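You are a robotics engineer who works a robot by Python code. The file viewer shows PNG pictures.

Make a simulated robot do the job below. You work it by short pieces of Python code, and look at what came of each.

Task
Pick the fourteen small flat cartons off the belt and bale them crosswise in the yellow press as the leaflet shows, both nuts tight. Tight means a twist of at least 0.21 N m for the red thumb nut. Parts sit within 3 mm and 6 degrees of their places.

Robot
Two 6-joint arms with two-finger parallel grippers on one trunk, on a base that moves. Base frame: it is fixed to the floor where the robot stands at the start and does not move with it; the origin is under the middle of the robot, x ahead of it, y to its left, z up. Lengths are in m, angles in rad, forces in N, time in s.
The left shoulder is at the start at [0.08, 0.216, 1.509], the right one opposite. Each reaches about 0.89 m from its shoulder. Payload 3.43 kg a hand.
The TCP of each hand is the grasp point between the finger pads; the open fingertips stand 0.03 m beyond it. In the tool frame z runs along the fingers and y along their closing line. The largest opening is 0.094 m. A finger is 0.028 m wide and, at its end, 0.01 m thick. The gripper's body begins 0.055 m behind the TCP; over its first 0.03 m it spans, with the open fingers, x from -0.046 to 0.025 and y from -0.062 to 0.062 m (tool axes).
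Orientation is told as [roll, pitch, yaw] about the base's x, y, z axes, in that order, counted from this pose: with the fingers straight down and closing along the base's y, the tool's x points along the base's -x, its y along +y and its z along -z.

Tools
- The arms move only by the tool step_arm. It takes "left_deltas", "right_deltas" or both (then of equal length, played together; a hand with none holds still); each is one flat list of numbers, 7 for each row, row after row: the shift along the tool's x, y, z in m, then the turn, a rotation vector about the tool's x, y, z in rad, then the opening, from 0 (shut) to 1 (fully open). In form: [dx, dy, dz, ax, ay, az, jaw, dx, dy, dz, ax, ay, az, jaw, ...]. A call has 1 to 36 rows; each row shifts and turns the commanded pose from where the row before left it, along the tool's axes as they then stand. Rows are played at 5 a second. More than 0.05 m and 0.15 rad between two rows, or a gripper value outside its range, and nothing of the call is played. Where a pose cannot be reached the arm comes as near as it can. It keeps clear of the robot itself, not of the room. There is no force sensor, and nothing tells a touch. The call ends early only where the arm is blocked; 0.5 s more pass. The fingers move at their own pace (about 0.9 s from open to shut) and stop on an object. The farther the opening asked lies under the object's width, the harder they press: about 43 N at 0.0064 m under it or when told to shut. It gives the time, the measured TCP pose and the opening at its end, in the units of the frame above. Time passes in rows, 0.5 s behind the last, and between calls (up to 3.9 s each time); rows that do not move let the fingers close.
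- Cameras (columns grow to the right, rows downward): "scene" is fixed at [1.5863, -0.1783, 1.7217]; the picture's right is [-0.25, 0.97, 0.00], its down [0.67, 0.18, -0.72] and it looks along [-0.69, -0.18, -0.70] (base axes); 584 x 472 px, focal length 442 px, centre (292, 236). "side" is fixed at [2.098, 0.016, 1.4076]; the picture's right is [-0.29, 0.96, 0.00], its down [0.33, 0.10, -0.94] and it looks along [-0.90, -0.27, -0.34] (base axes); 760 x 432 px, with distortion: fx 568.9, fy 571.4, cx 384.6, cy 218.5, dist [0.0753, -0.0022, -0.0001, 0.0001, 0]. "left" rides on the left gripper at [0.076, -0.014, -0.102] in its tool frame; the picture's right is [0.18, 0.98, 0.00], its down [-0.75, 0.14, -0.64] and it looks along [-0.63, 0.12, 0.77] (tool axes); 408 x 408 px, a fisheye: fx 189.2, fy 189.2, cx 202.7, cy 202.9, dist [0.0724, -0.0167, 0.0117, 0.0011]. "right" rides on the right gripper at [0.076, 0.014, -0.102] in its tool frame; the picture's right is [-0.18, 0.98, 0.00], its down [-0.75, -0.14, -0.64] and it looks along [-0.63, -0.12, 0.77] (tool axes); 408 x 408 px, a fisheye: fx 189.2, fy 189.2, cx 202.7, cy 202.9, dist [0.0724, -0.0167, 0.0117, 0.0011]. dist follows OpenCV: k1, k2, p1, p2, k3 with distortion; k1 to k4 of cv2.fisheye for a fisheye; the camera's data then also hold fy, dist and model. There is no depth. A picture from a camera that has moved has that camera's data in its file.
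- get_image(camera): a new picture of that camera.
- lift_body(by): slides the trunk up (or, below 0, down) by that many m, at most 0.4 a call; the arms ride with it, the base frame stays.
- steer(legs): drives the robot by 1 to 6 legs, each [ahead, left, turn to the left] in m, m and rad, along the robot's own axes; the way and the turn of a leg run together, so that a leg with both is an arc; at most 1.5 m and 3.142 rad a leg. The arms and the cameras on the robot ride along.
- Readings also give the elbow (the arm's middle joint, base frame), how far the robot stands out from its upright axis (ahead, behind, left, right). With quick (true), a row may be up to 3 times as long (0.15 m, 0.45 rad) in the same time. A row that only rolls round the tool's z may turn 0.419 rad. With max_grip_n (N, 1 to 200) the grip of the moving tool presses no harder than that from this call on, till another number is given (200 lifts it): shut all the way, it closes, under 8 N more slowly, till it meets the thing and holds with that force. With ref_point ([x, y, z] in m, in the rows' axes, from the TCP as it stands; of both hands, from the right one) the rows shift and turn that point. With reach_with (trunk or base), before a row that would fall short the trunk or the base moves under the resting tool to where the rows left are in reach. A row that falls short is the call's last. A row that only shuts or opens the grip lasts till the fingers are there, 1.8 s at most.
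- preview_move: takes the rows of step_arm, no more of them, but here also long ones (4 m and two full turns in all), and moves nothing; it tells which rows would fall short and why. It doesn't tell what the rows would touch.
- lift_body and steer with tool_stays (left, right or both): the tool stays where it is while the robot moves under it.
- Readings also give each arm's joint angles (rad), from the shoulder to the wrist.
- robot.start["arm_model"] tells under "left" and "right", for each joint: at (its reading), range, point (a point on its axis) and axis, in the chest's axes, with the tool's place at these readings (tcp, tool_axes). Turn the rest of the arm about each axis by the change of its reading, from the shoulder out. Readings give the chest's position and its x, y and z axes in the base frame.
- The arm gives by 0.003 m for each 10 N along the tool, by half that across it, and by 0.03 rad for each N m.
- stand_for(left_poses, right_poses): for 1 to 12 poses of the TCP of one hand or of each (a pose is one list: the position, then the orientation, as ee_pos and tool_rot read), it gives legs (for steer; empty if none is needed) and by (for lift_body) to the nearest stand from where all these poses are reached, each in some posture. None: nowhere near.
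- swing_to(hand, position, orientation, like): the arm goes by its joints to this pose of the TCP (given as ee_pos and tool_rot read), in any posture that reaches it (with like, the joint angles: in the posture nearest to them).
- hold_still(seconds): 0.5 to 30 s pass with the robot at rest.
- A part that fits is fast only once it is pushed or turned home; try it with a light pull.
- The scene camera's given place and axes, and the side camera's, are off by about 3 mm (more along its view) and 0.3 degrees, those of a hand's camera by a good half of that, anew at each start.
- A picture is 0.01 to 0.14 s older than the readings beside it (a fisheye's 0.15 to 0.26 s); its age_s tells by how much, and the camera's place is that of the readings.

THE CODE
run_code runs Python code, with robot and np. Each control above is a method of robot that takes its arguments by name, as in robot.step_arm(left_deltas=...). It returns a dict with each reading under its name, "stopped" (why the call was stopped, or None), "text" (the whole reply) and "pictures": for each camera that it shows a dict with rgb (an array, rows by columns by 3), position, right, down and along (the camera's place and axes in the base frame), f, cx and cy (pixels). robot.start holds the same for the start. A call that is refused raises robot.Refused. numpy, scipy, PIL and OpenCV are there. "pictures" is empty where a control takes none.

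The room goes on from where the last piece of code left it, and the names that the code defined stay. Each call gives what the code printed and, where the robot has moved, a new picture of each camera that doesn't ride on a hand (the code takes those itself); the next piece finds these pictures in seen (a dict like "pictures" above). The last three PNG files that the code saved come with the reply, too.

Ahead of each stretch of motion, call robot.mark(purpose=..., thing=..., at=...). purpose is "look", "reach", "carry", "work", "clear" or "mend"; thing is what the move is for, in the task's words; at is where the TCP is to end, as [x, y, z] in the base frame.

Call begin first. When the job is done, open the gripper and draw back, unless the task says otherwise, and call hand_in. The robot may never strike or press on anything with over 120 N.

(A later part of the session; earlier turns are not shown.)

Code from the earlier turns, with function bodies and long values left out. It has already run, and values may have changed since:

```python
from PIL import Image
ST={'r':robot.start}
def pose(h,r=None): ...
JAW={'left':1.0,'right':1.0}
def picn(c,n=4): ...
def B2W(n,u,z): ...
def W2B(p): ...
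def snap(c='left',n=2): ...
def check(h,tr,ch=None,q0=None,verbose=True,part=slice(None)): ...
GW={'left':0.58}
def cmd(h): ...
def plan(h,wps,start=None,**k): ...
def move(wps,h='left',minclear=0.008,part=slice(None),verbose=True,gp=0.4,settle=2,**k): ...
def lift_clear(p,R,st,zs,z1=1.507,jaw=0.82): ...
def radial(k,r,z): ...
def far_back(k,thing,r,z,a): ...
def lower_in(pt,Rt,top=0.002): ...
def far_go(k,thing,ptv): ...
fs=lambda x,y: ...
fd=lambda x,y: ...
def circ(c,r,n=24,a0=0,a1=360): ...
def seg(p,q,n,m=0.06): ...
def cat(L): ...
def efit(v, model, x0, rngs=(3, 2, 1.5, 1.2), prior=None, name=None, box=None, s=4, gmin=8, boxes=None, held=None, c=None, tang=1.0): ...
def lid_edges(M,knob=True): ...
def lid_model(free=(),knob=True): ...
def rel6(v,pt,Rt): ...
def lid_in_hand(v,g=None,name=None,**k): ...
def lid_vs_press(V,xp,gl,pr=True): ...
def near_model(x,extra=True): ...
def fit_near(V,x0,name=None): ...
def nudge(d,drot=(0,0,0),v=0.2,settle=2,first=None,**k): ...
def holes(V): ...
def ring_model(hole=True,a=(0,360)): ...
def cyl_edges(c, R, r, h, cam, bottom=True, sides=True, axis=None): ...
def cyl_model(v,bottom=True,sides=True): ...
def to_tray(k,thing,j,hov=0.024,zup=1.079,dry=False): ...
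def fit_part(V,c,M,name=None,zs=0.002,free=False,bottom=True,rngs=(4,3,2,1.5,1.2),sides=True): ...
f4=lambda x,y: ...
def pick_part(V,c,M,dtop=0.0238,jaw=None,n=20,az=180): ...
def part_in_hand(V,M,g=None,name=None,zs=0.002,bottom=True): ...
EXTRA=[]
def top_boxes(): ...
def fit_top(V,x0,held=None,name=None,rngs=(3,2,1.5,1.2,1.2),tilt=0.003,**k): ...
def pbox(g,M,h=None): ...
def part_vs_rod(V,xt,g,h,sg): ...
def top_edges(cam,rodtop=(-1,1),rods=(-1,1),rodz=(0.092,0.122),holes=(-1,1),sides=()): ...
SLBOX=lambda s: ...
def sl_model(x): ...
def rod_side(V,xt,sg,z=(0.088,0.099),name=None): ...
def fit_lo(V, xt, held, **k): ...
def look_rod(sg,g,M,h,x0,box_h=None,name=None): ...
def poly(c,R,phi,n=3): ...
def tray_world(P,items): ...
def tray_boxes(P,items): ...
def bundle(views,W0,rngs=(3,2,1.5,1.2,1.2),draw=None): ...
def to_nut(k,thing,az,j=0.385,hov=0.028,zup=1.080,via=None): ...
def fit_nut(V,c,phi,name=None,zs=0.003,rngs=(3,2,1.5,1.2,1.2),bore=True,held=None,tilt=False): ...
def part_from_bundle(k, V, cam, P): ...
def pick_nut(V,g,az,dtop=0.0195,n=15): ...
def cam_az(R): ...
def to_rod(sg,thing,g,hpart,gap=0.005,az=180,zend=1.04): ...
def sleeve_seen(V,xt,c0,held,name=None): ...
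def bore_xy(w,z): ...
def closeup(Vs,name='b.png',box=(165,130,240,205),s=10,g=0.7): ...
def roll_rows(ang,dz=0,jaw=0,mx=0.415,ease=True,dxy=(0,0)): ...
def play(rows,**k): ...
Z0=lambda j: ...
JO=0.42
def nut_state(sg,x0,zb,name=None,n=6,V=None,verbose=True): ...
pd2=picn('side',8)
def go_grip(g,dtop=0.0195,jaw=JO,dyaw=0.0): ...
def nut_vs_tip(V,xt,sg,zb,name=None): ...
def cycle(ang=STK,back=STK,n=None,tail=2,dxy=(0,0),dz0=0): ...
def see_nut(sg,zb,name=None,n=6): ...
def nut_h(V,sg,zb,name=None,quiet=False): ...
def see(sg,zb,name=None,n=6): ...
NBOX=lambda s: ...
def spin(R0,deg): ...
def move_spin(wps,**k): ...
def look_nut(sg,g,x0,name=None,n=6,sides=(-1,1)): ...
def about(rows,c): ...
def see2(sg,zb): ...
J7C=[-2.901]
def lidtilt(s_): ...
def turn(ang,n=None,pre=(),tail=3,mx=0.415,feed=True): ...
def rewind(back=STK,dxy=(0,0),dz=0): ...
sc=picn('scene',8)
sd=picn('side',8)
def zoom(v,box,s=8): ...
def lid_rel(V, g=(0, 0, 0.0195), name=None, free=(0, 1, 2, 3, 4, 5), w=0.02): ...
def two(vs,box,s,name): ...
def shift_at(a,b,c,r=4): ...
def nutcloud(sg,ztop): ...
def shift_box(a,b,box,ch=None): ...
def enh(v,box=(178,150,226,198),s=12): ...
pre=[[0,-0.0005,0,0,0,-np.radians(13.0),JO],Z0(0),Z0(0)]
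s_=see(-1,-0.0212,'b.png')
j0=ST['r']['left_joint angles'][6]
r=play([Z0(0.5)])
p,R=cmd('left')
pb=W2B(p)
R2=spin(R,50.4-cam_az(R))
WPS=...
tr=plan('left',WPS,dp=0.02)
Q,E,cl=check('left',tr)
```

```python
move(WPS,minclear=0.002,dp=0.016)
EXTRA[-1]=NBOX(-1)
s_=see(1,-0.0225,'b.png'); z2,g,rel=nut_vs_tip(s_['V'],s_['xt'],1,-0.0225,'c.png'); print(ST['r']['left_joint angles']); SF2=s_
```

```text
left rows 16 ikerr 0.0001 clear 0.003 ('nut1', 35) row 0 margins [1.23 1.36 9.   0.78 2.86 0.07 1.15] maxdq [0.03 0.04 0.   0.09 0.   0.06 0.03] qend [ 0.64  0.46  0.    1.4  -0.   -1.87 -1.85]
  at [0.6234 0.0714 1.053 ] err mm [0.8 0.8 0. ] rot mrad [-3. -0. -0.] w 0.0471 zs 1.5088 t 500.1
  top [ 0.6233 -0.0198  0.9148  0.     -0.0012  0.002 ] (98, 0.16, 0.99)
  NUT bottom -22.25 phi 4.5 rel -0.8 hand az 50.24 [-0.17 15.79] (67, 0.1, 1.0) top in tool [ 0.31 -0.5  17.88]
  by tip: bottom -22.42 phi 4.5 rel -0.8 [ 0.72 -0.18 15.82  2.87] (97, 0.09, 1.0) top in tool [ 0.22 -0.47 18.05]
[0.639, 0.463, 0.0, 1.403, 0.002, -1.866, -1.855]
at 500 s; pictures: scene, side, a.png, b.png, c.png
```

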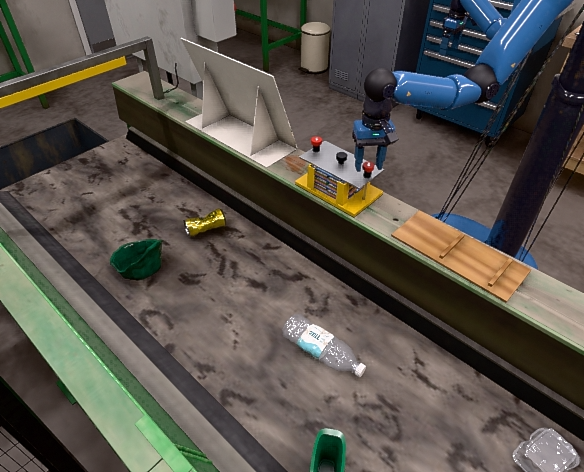

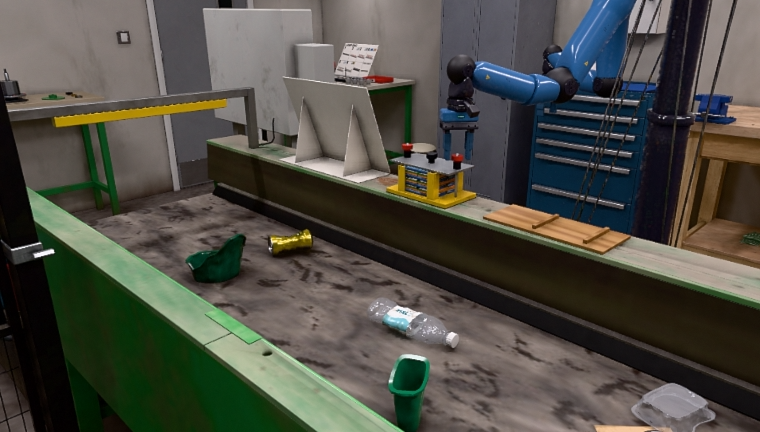

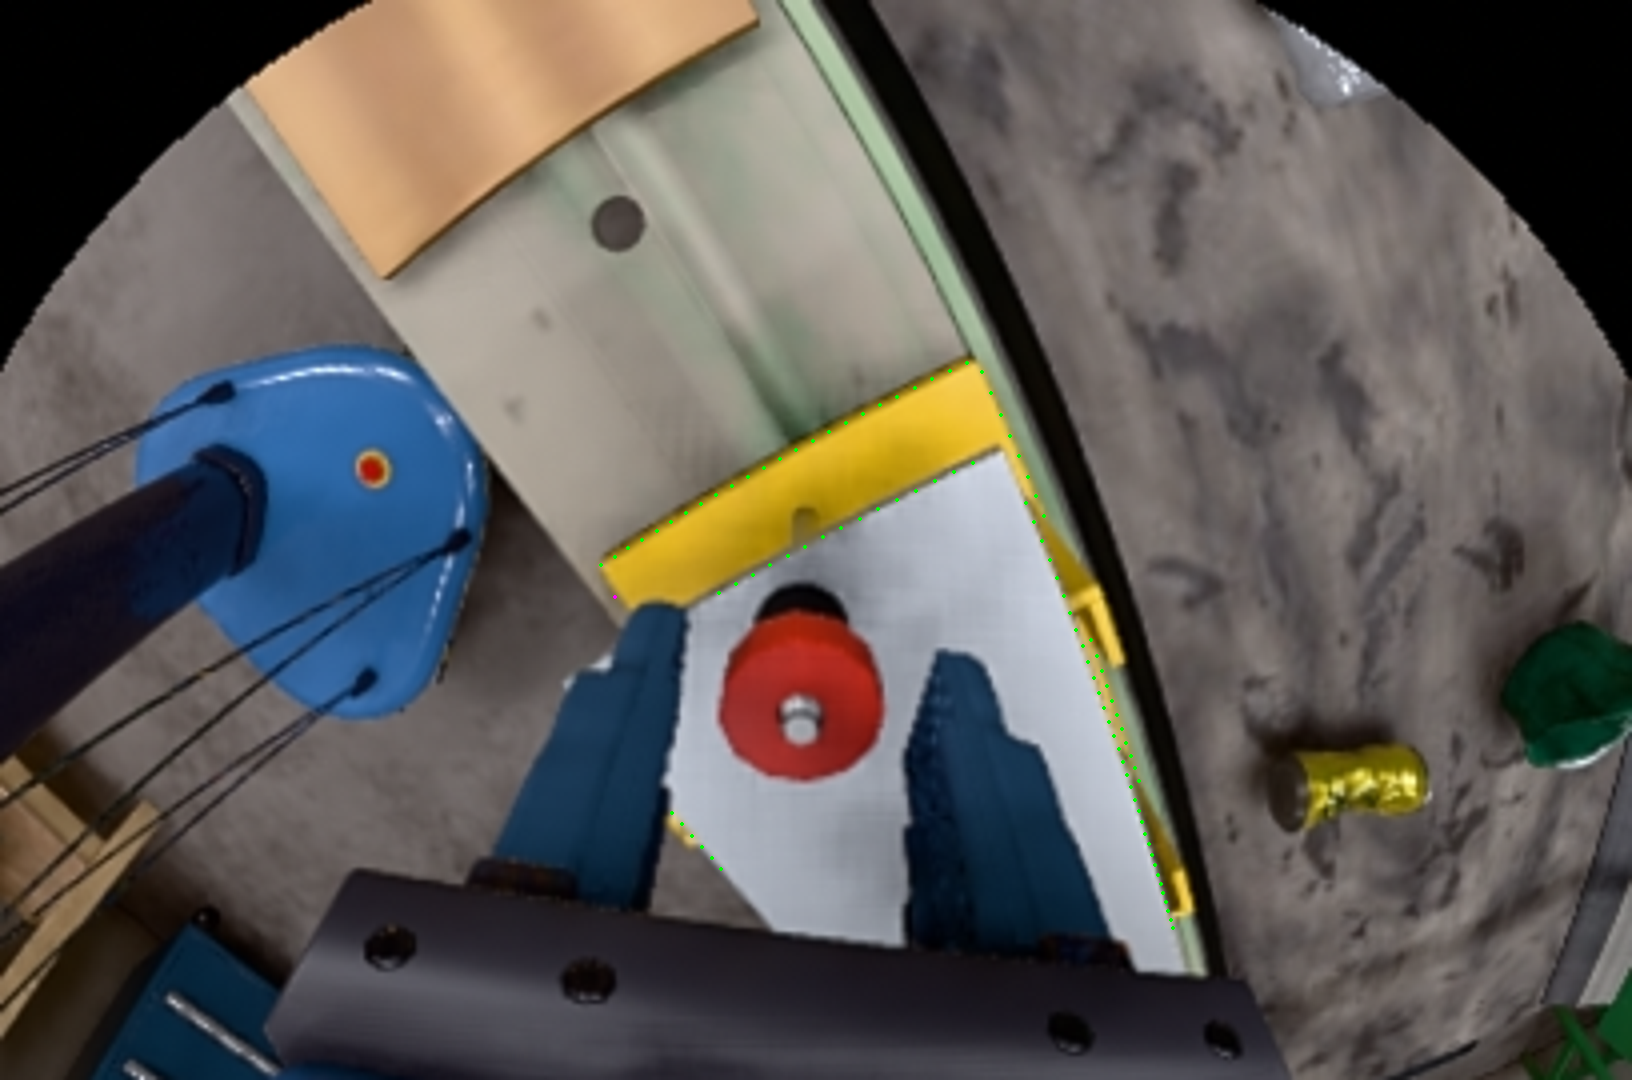

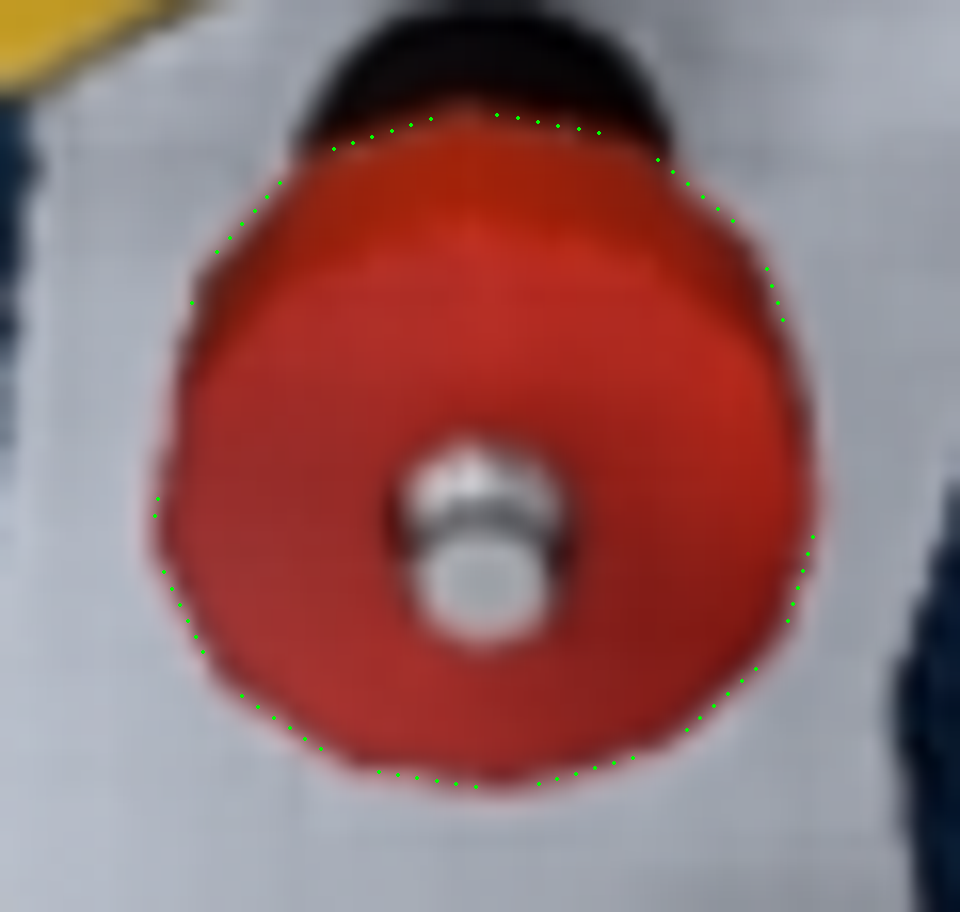

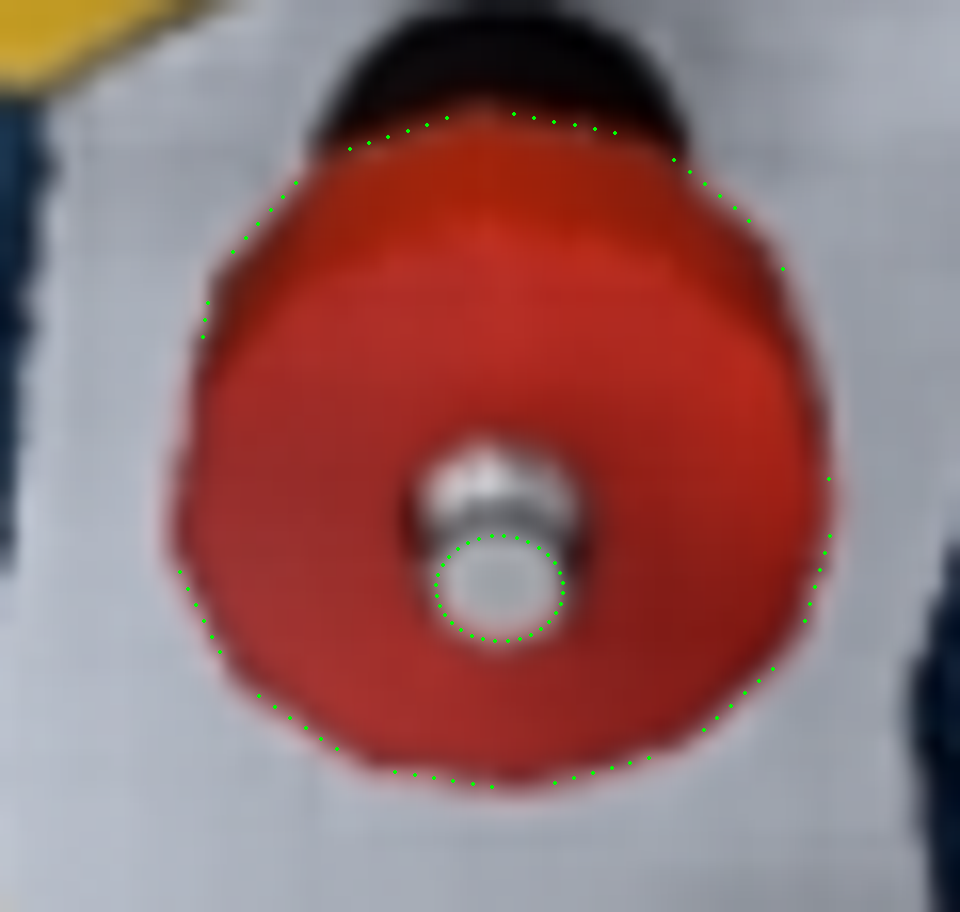

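```python
J7C[0]=ST['r']['left_joint angles'][6]
robot.mark(purpose='work',thing='second red thumb nut',at=list(map(float,pose('left')[0])))
turn(np.radians(16),n=22,pre=[Z0(0)],mx=0.14,feed=False)
s_=see(1,-0.0225,'b.png'); z2,g,rel=nut_vs_tip(s_['V'],s_['xt'],1,-0.0225,'c.png'); print(ST['r']['left_joint angles']); SG2=s_
print('give by camera %.4f rad'%np.radians(s_['az']-(SF2['az']-16)))
```

```text
J7 -2.121 w 0.0295 tcp [0.6235 0.0716 1.0527] t 502.5
  wrist gives 0.013 rad -> 0.44 N m
  top [ 0.6229 -0.0199  0.913   0.0005  0.0003  0.0007] (114, 0.16, 0.97)
  NUT bottom -22.23 phi 5.9 rel -14.2 hand az 35.11 [-0.11 15.88] (45, 0.08, 1.0) top in tool [-0.09 -0.47 18.77]
  by tip: bottom -22.32 phi 4.6 rel 14.5 [ 0.67 -0.2  15.8   2.9 ] (79, 0.07, 1.0) top in tool [-0.17 -0.38 18.86]
[0.639, 0.461, 0.0, 1.407, 0.0, -1.866, -2.121]
give by camera 0.0151 rad
at 503 s; pictures: scene, side, a.png, b.png, c.png
```

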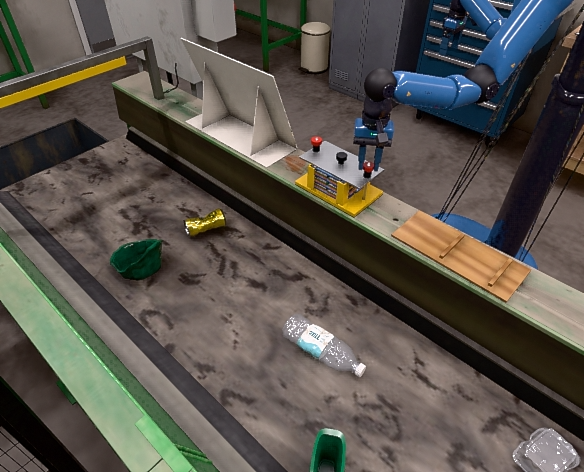

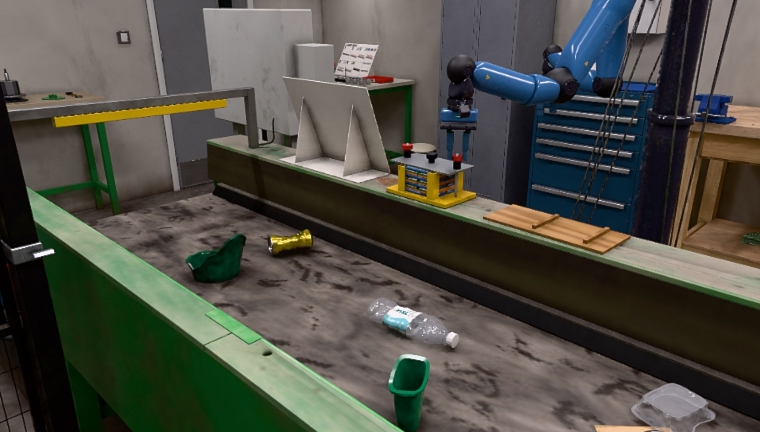

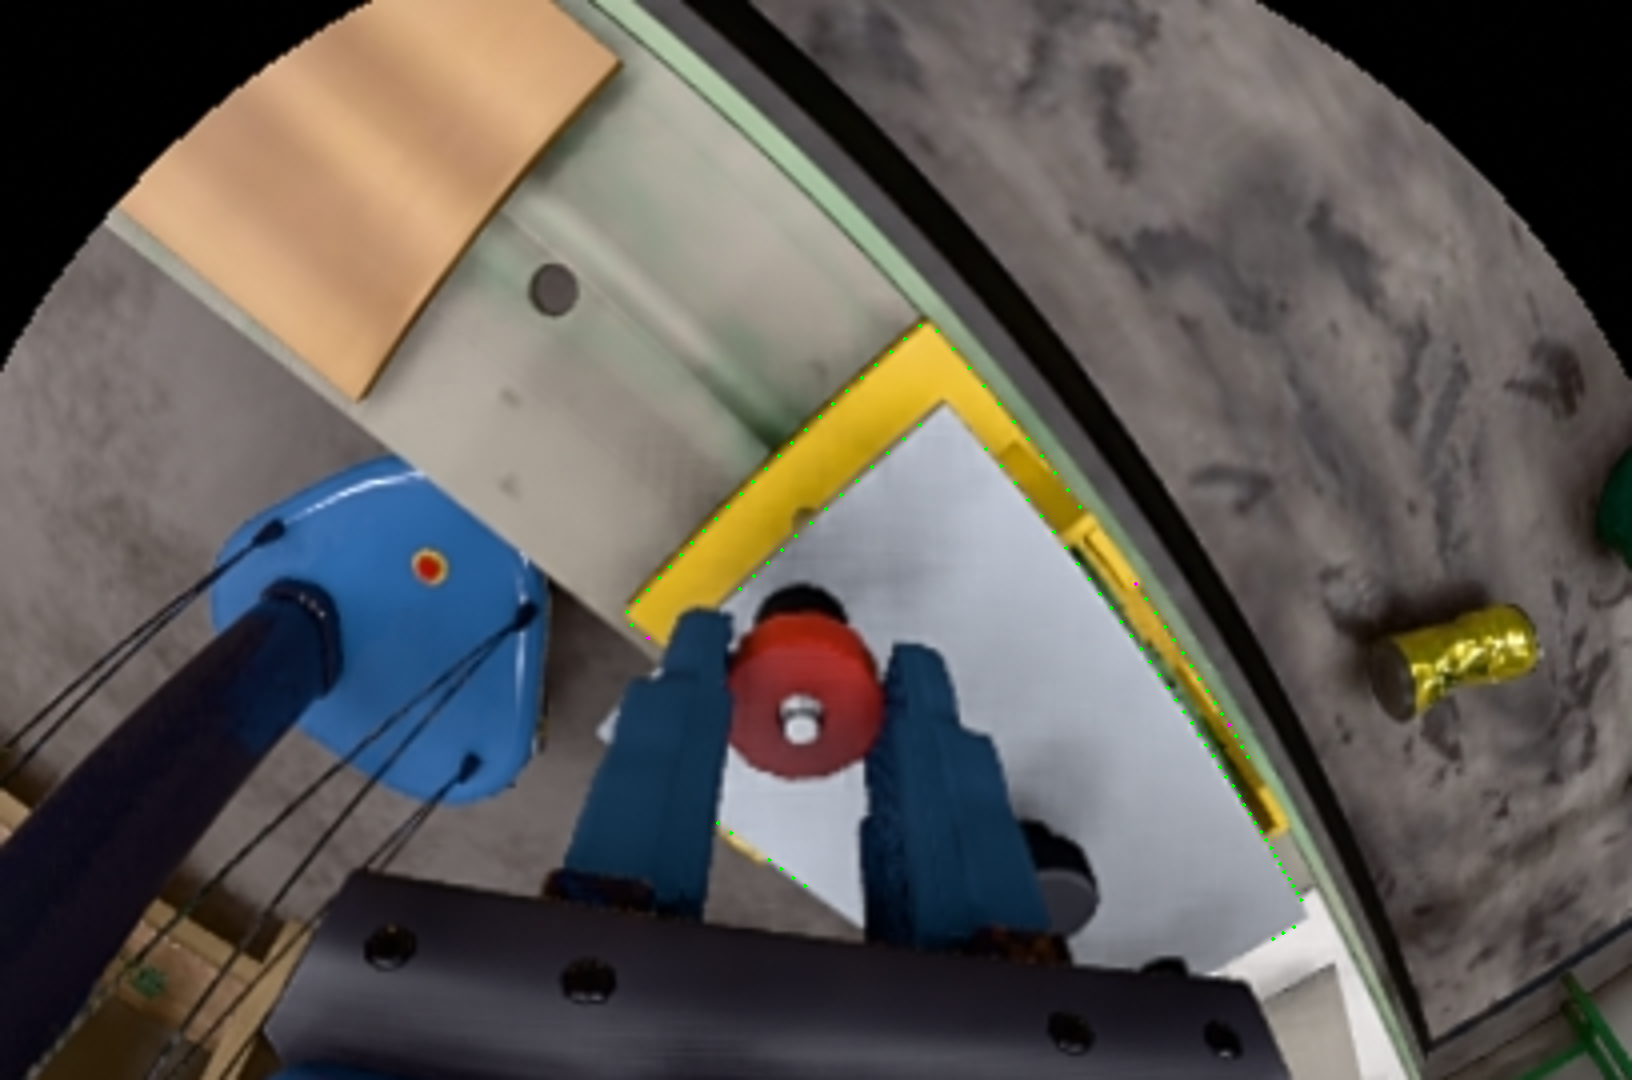

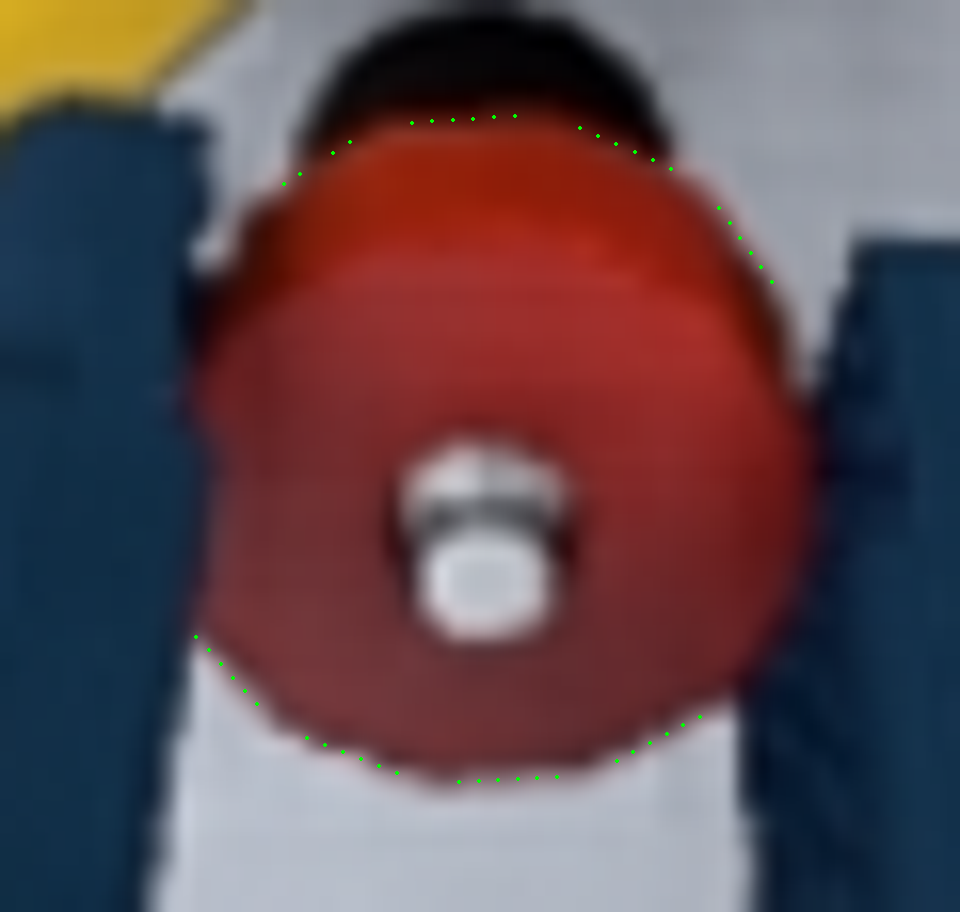

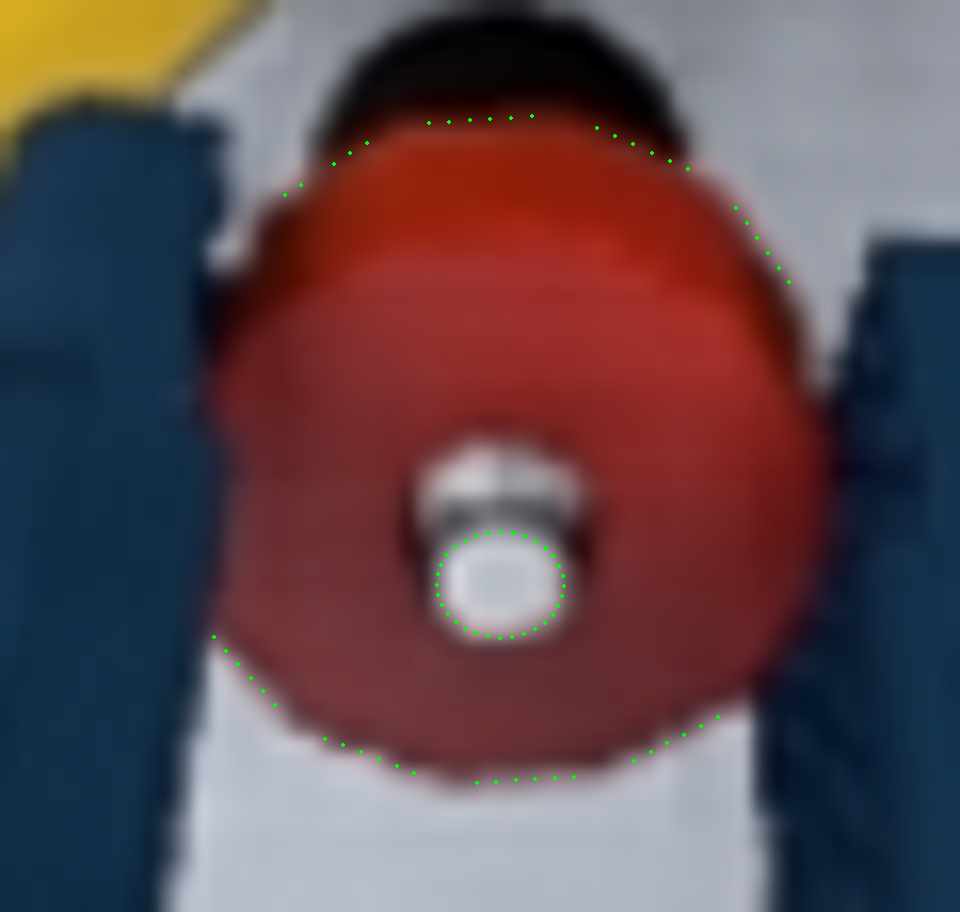

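```python
p,R=cmd('left'); pb=W2B(p); print(pb)
from scipy.spatial.transform import Rotation as Ro
sh=np.array(ST['r']['chest position']); print('chest',W2B(sh),'elbow',[ (k,W2B(np.array(v))) for k,v in ST['r'].items() if 'elbow' in k])
def tilted(R,deg,dirb):
    d=B2W(dirb[0],dirb[1],0)-B2W(0,0,0); d/=np.linalg.norm(d); ax=np.cross([0,0,-1],d); return Ro.from_rotvec(ax*np.radians(deg)).as_matrix()@R
for tgt,deg in (((0.52,0.10,1.16),22),((0.50,0.10,1.17),26),((0.53,0.09,1.17),22)):
    WOUT=[dict(p=B2W(pb[0],pb[1],1.085),R=R,j=0.6,r=0.012),dict(p=B2W(*tgt),R=tilted(R,deg,(0.7,-0.7)),j=1.0)]
    JAW['left']=0.5; tr=plan('left',WOUT,dp=0.022); JAW['left']=0; Q,E,cl=check('left',tr)
    print([round(c[0],3) for c in cl])
```

```text
[0.6229 0.0709 1.053 ]
chest [-0.0706  0.2356  1.5084] elbow [('left_elbow', array([0.3318, 0.1943, 1.1972])), ('right_elbow', array([-0.2051,  0.0926,  1.1475]))]
left rows 9 ikerr 0.0000 clear 0.014 ('rods', 32) row 0 margins [1.19 1.27 9.   0.34 2.7  0.   0.87] maxdq [0.01 0.06 0.   0.13 0.03 0.05 0.01] qend [ 0.68  0.12  0.    2.23  0.17 -1.99 -2.08]
[0.014, 0.027, 0.036, 0.048, 0.064, 0.081, 0.1, 0.12, 0.13]
left rows 10 ikerr 0.0000 clear 0.014 ('rods', 32) row 0 margins [1.2  1.21 9.   0.23 2.67 0.01 0.87] maxdq [0.01 0.06 0.   0.13 0.03 0.05 0.01] qend [ 0.67  0.06  0.    2.33  0.19 -1.96 -2.06]
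[0.014, 0.027, 0.036, 0.048, 0.064, 0.082, 0.101, 0.121, 0.141, 0.152]
left rows 9 ikerr 0.0035 clear 0.014 ('rods', 32) row 0 margins [1.21 1.32 9.   0.36 2.7  0.   0.87] maxdq [0.   0.05 0.   0.13 0.03 0.05 0.01] qend [ 0.66  0.17  0.    2.2   0.16 -2.01 -2.06]
[0.014, 0.026, 0.038, 0.052, 0.068, 0.086, 0.106, 0.126, 0.136]
at 503 s; pictures: none, as the robot has not moved
```

```python
tgt=(0.52,0.09,1.145)
WOUT=[dict(p=B2W(pb[0],pb[1],1.08),R=R,j=0.6,r=0.012),dict(p=B2W(*tgt),R=tilted(R,28,(0.75,-0.66)),j=1.0)]
JAW['left']=0.5; tr=plan('left',WOUT,dp=0.022); JAW['left']=0; Q,E,cl=check('left',tr); assert E.max()<0.0005 and np.abs(Q[:,5]).max()<1.98
robot.mark(purpose='clear',thing='second red thumb nut',at=list(map(float,B2W(*tgt))))
j0=ST['r']['left_joint angles'][6]; r=play([Z0(0.5)]); print('spring-back',j0-r['left_joint angles'][6])
move(WOUT,minclear=0.004,dp=0.022,settle=1)
sc4=picn('scene',16); sd4=picn('side',16)
im=Image.new('RGB',(2000,1000)); im.paste(zoom(sc4,(290,125,390,225),10),(0,0)); im.paste(zoom(sd4,(381,125,481,225),10),(1000,0)); im.save('a.png')
Vl=snap(n=6); Image.fromarray(Vl['rgb']).resize((1020,1020),Image.BICUBIC).save('b.png')
im=Image.new('RGB',(584*2,472+432)); 
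im.paste(Image.fromarray(robot.start['pictures']['scene']['rgb']),(0,0)); im.paste(Image.fromarray(sc4['rgb']),(584,0))
im.paste(Image.fromarray(robot.start['pictures']['side']['rgb']).crop((100,0,684,432)),(0,472)); im.paste(Image.fromarray(sd4['rgb']).crop((100,0,684,432)),(584,472)); im.resize((1752,1356),Image.BICUBIC).save('c.png')
print('nut1 since before its last stroke: scene',shift_box(sc,sc4,(309,134,324,149),'red'),'side',shift_box(sd,sd4,(401,141,414,153),'red'))
for nm,(u,v_) in dict(cornerL=(391,160),cornerN=(448,174),cornerR=(472,165),knob=(431,156),post=(401,168)).items(): print('lid vs loose, side',nm,shift_at(pd2,sd4,(u,v_),3))
```

```text
left rows 8 ikerr 0.0000 clear 0.015 ('rods', 32) row 0 margins [1.21 1.19 9.   0.32 2.71 0.06 0.87] maxdq [0.   0.08 0.   0.16 0.03 0.05 0.01] qend [ 0.66  0.04  0.    2.24  0.16 -1.81 -2.08]
  J7 -2.129 w 0.0469 tcp [0.6234 0.0713 1.0531] t 503.3
spring-back 0.008000000000000007
left rows 8 ikerr 0.0000 clear 0.015 ('rods', 32) row 0 margins [1.21 1.19 9.   0.32 2.7  0.06 0.87] maxdq [0.   0.08 0.   0.16 0.03 0.05 0.01] qend [ 0.66  0.04  0.    2.24  0.16 -1.81 -2.08]
  at [0.52   0.0893 1.1448] err mm [-0.  -0.7 -0.2] rot mrad [3. 5. 7.] w 0.0938 zs 1.5084 t 505.5
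nut1 since before its last stroke: scene [0.01 0.09] side [0.2  0.09]
lid vs loose, side cornerL [ 0.1  -0.09]
lid vs loose, side cornerN [0.1  0.08]
lid vs loose, side cornerR [0.28 0.09]
lid vs loose, side knob [ 0.23 -0.03]
lid vs loose, side post [ 0.11 -0.05]
at 506 s; pictures: scene, side, a.png, b.png, c.png
```

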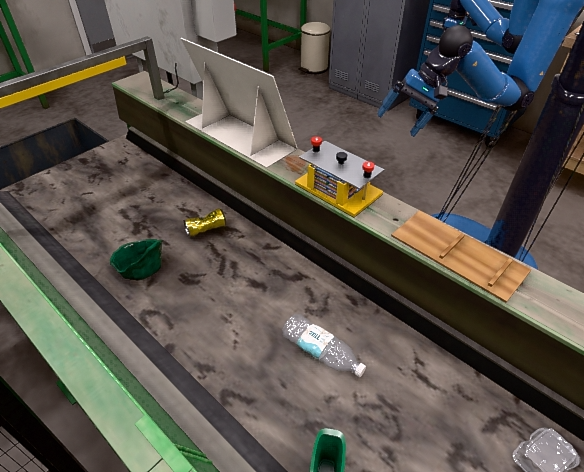

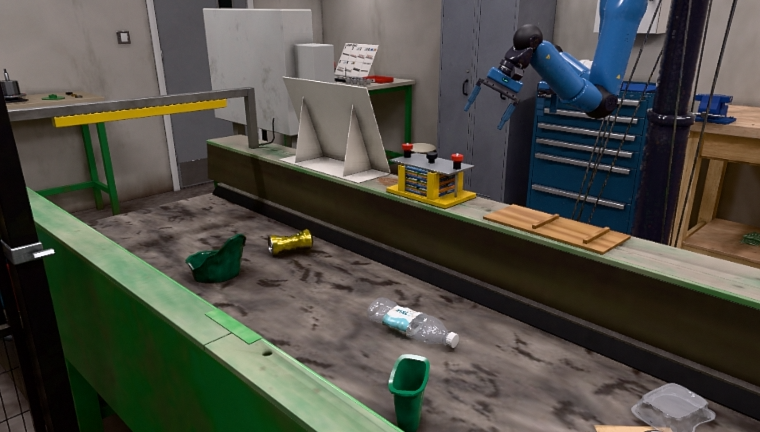

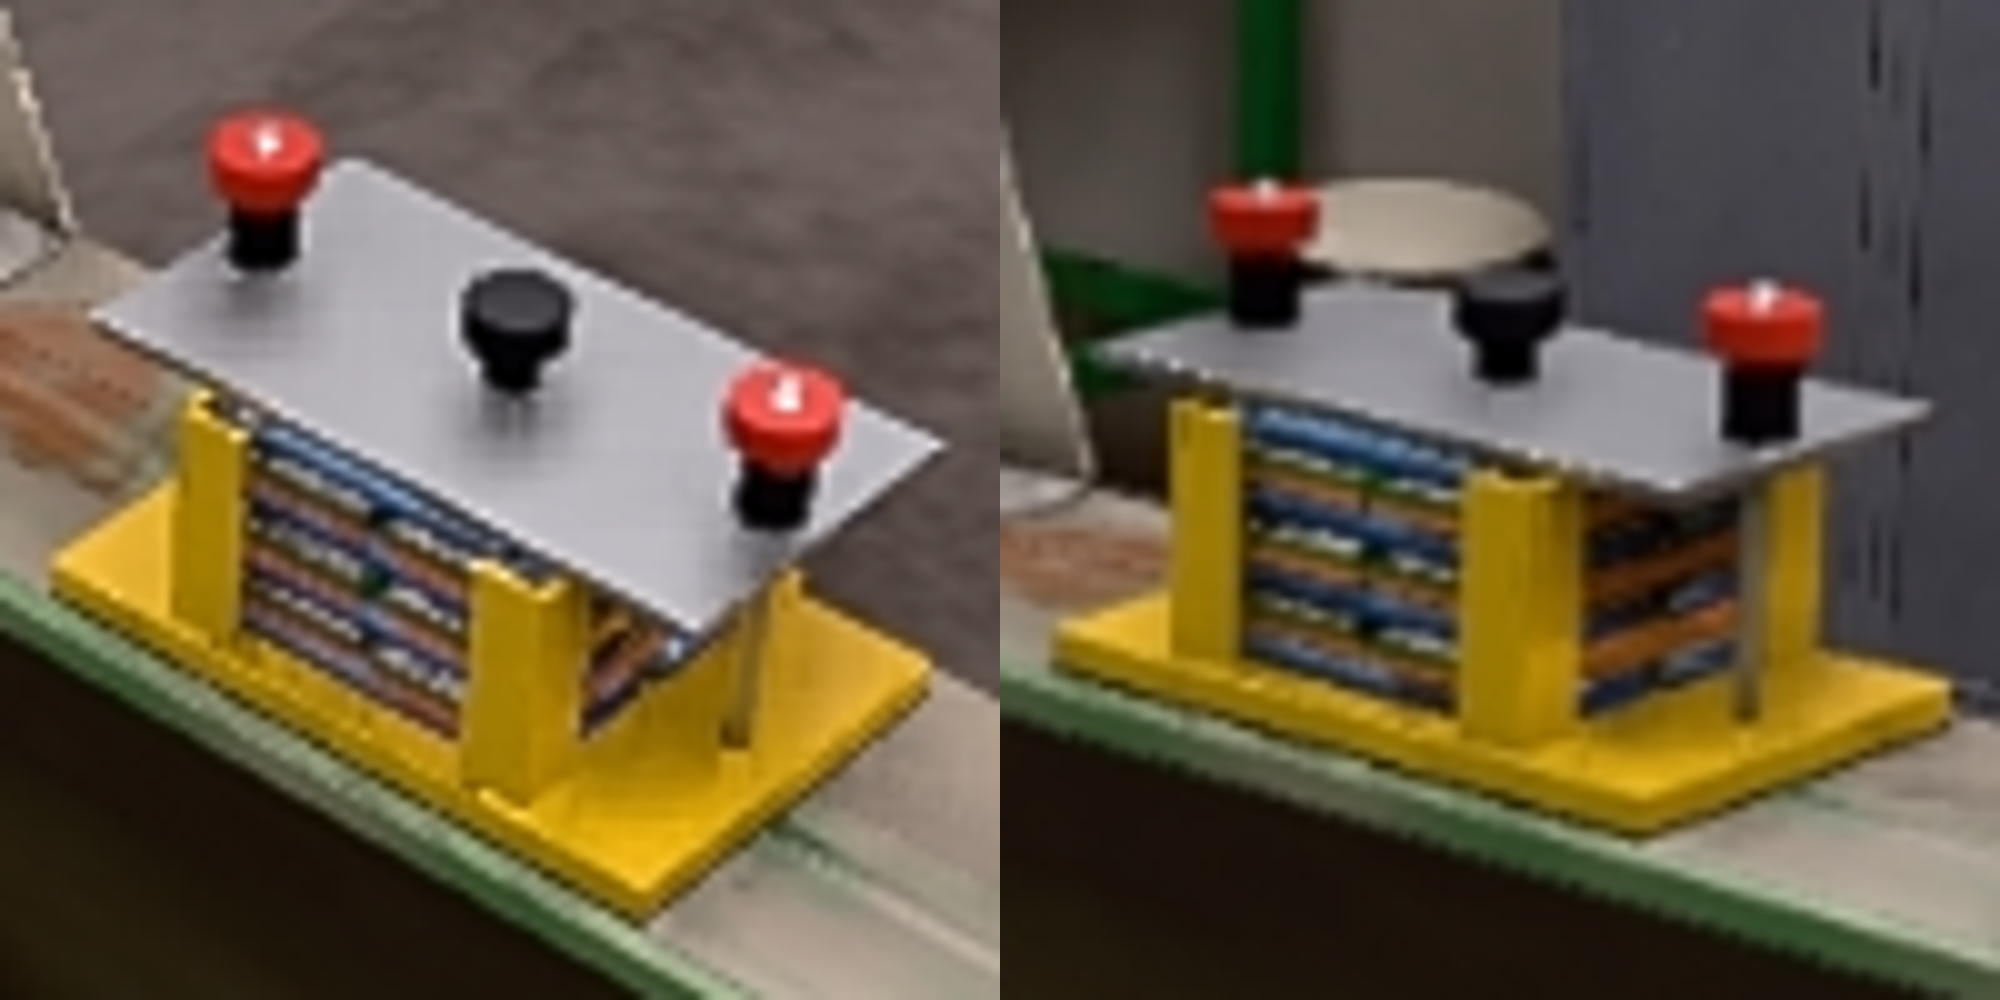

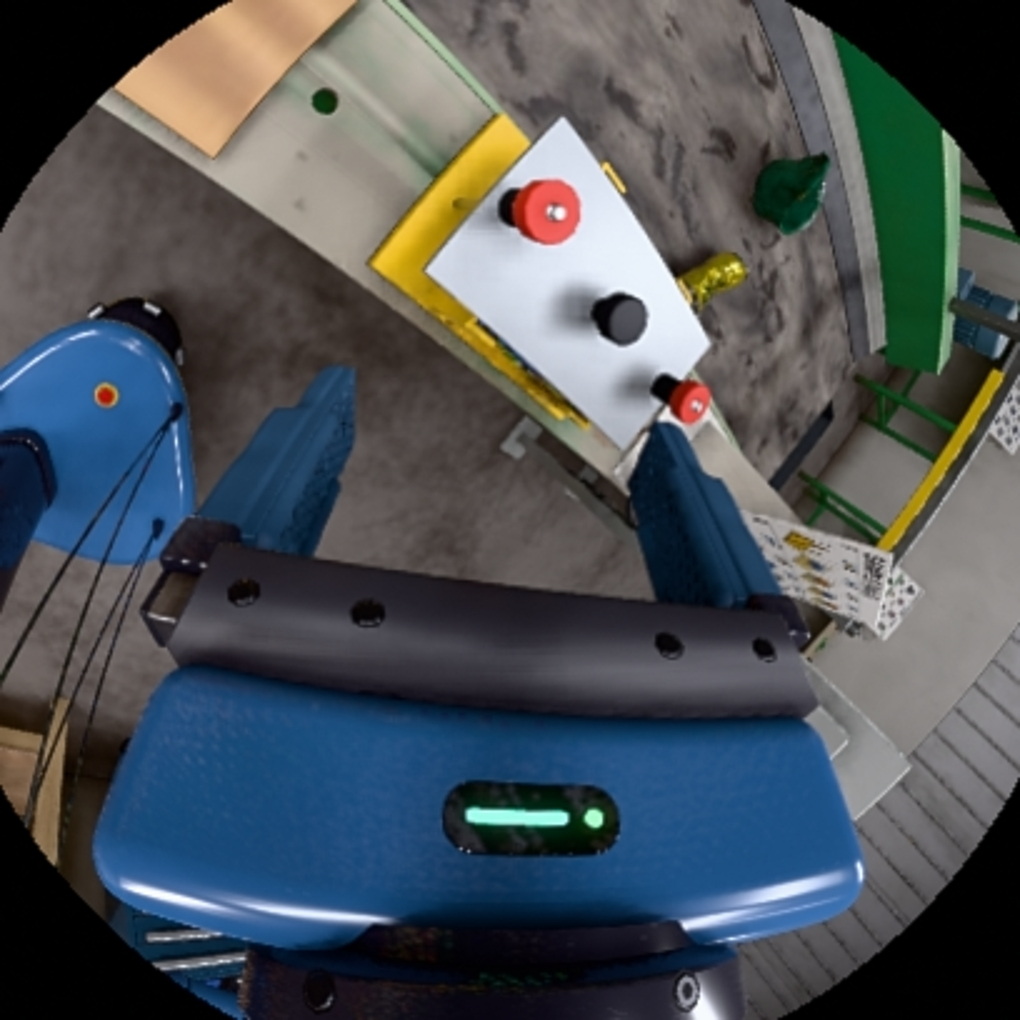

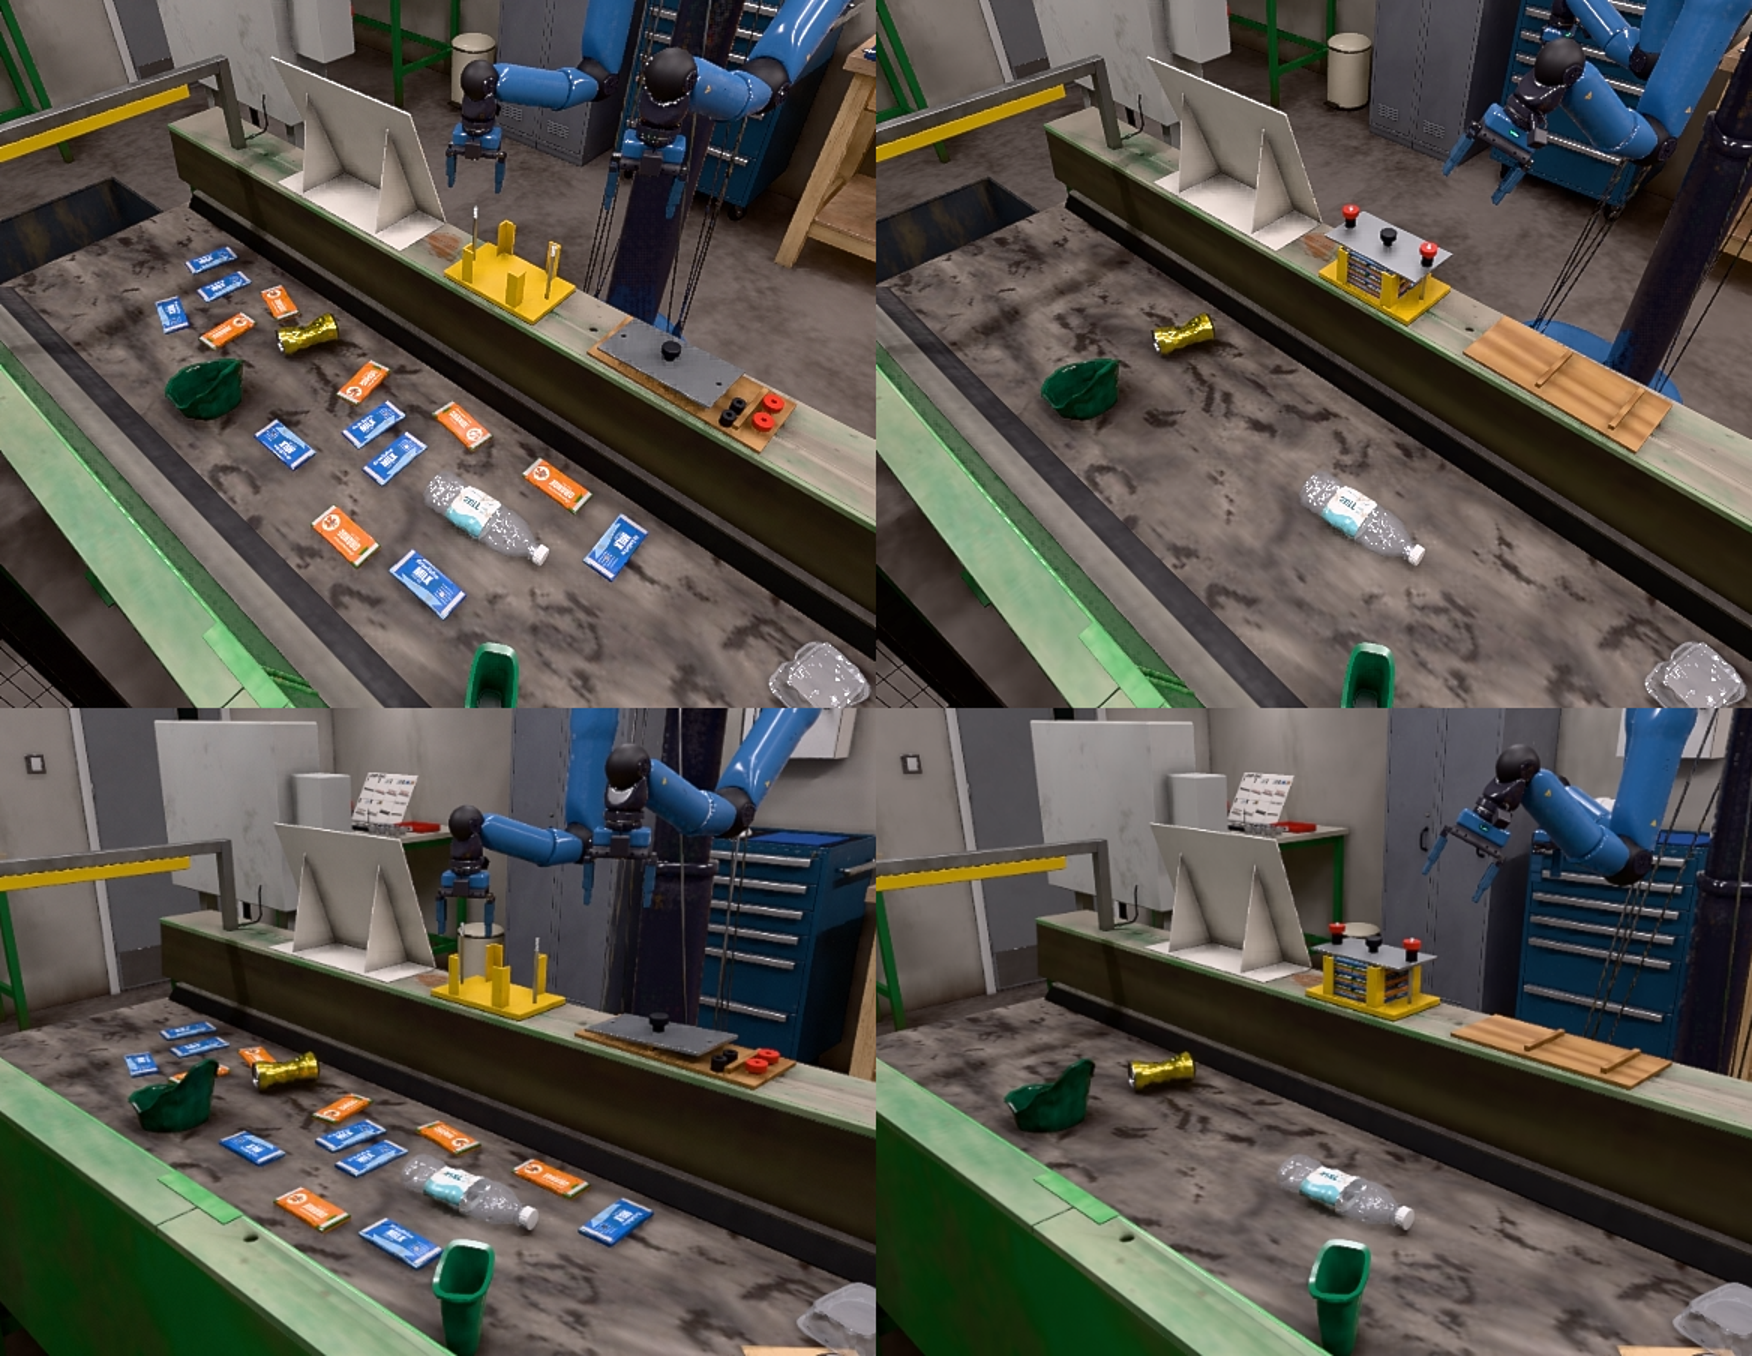

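Request:
hand_in()

```text
Handed in.
```

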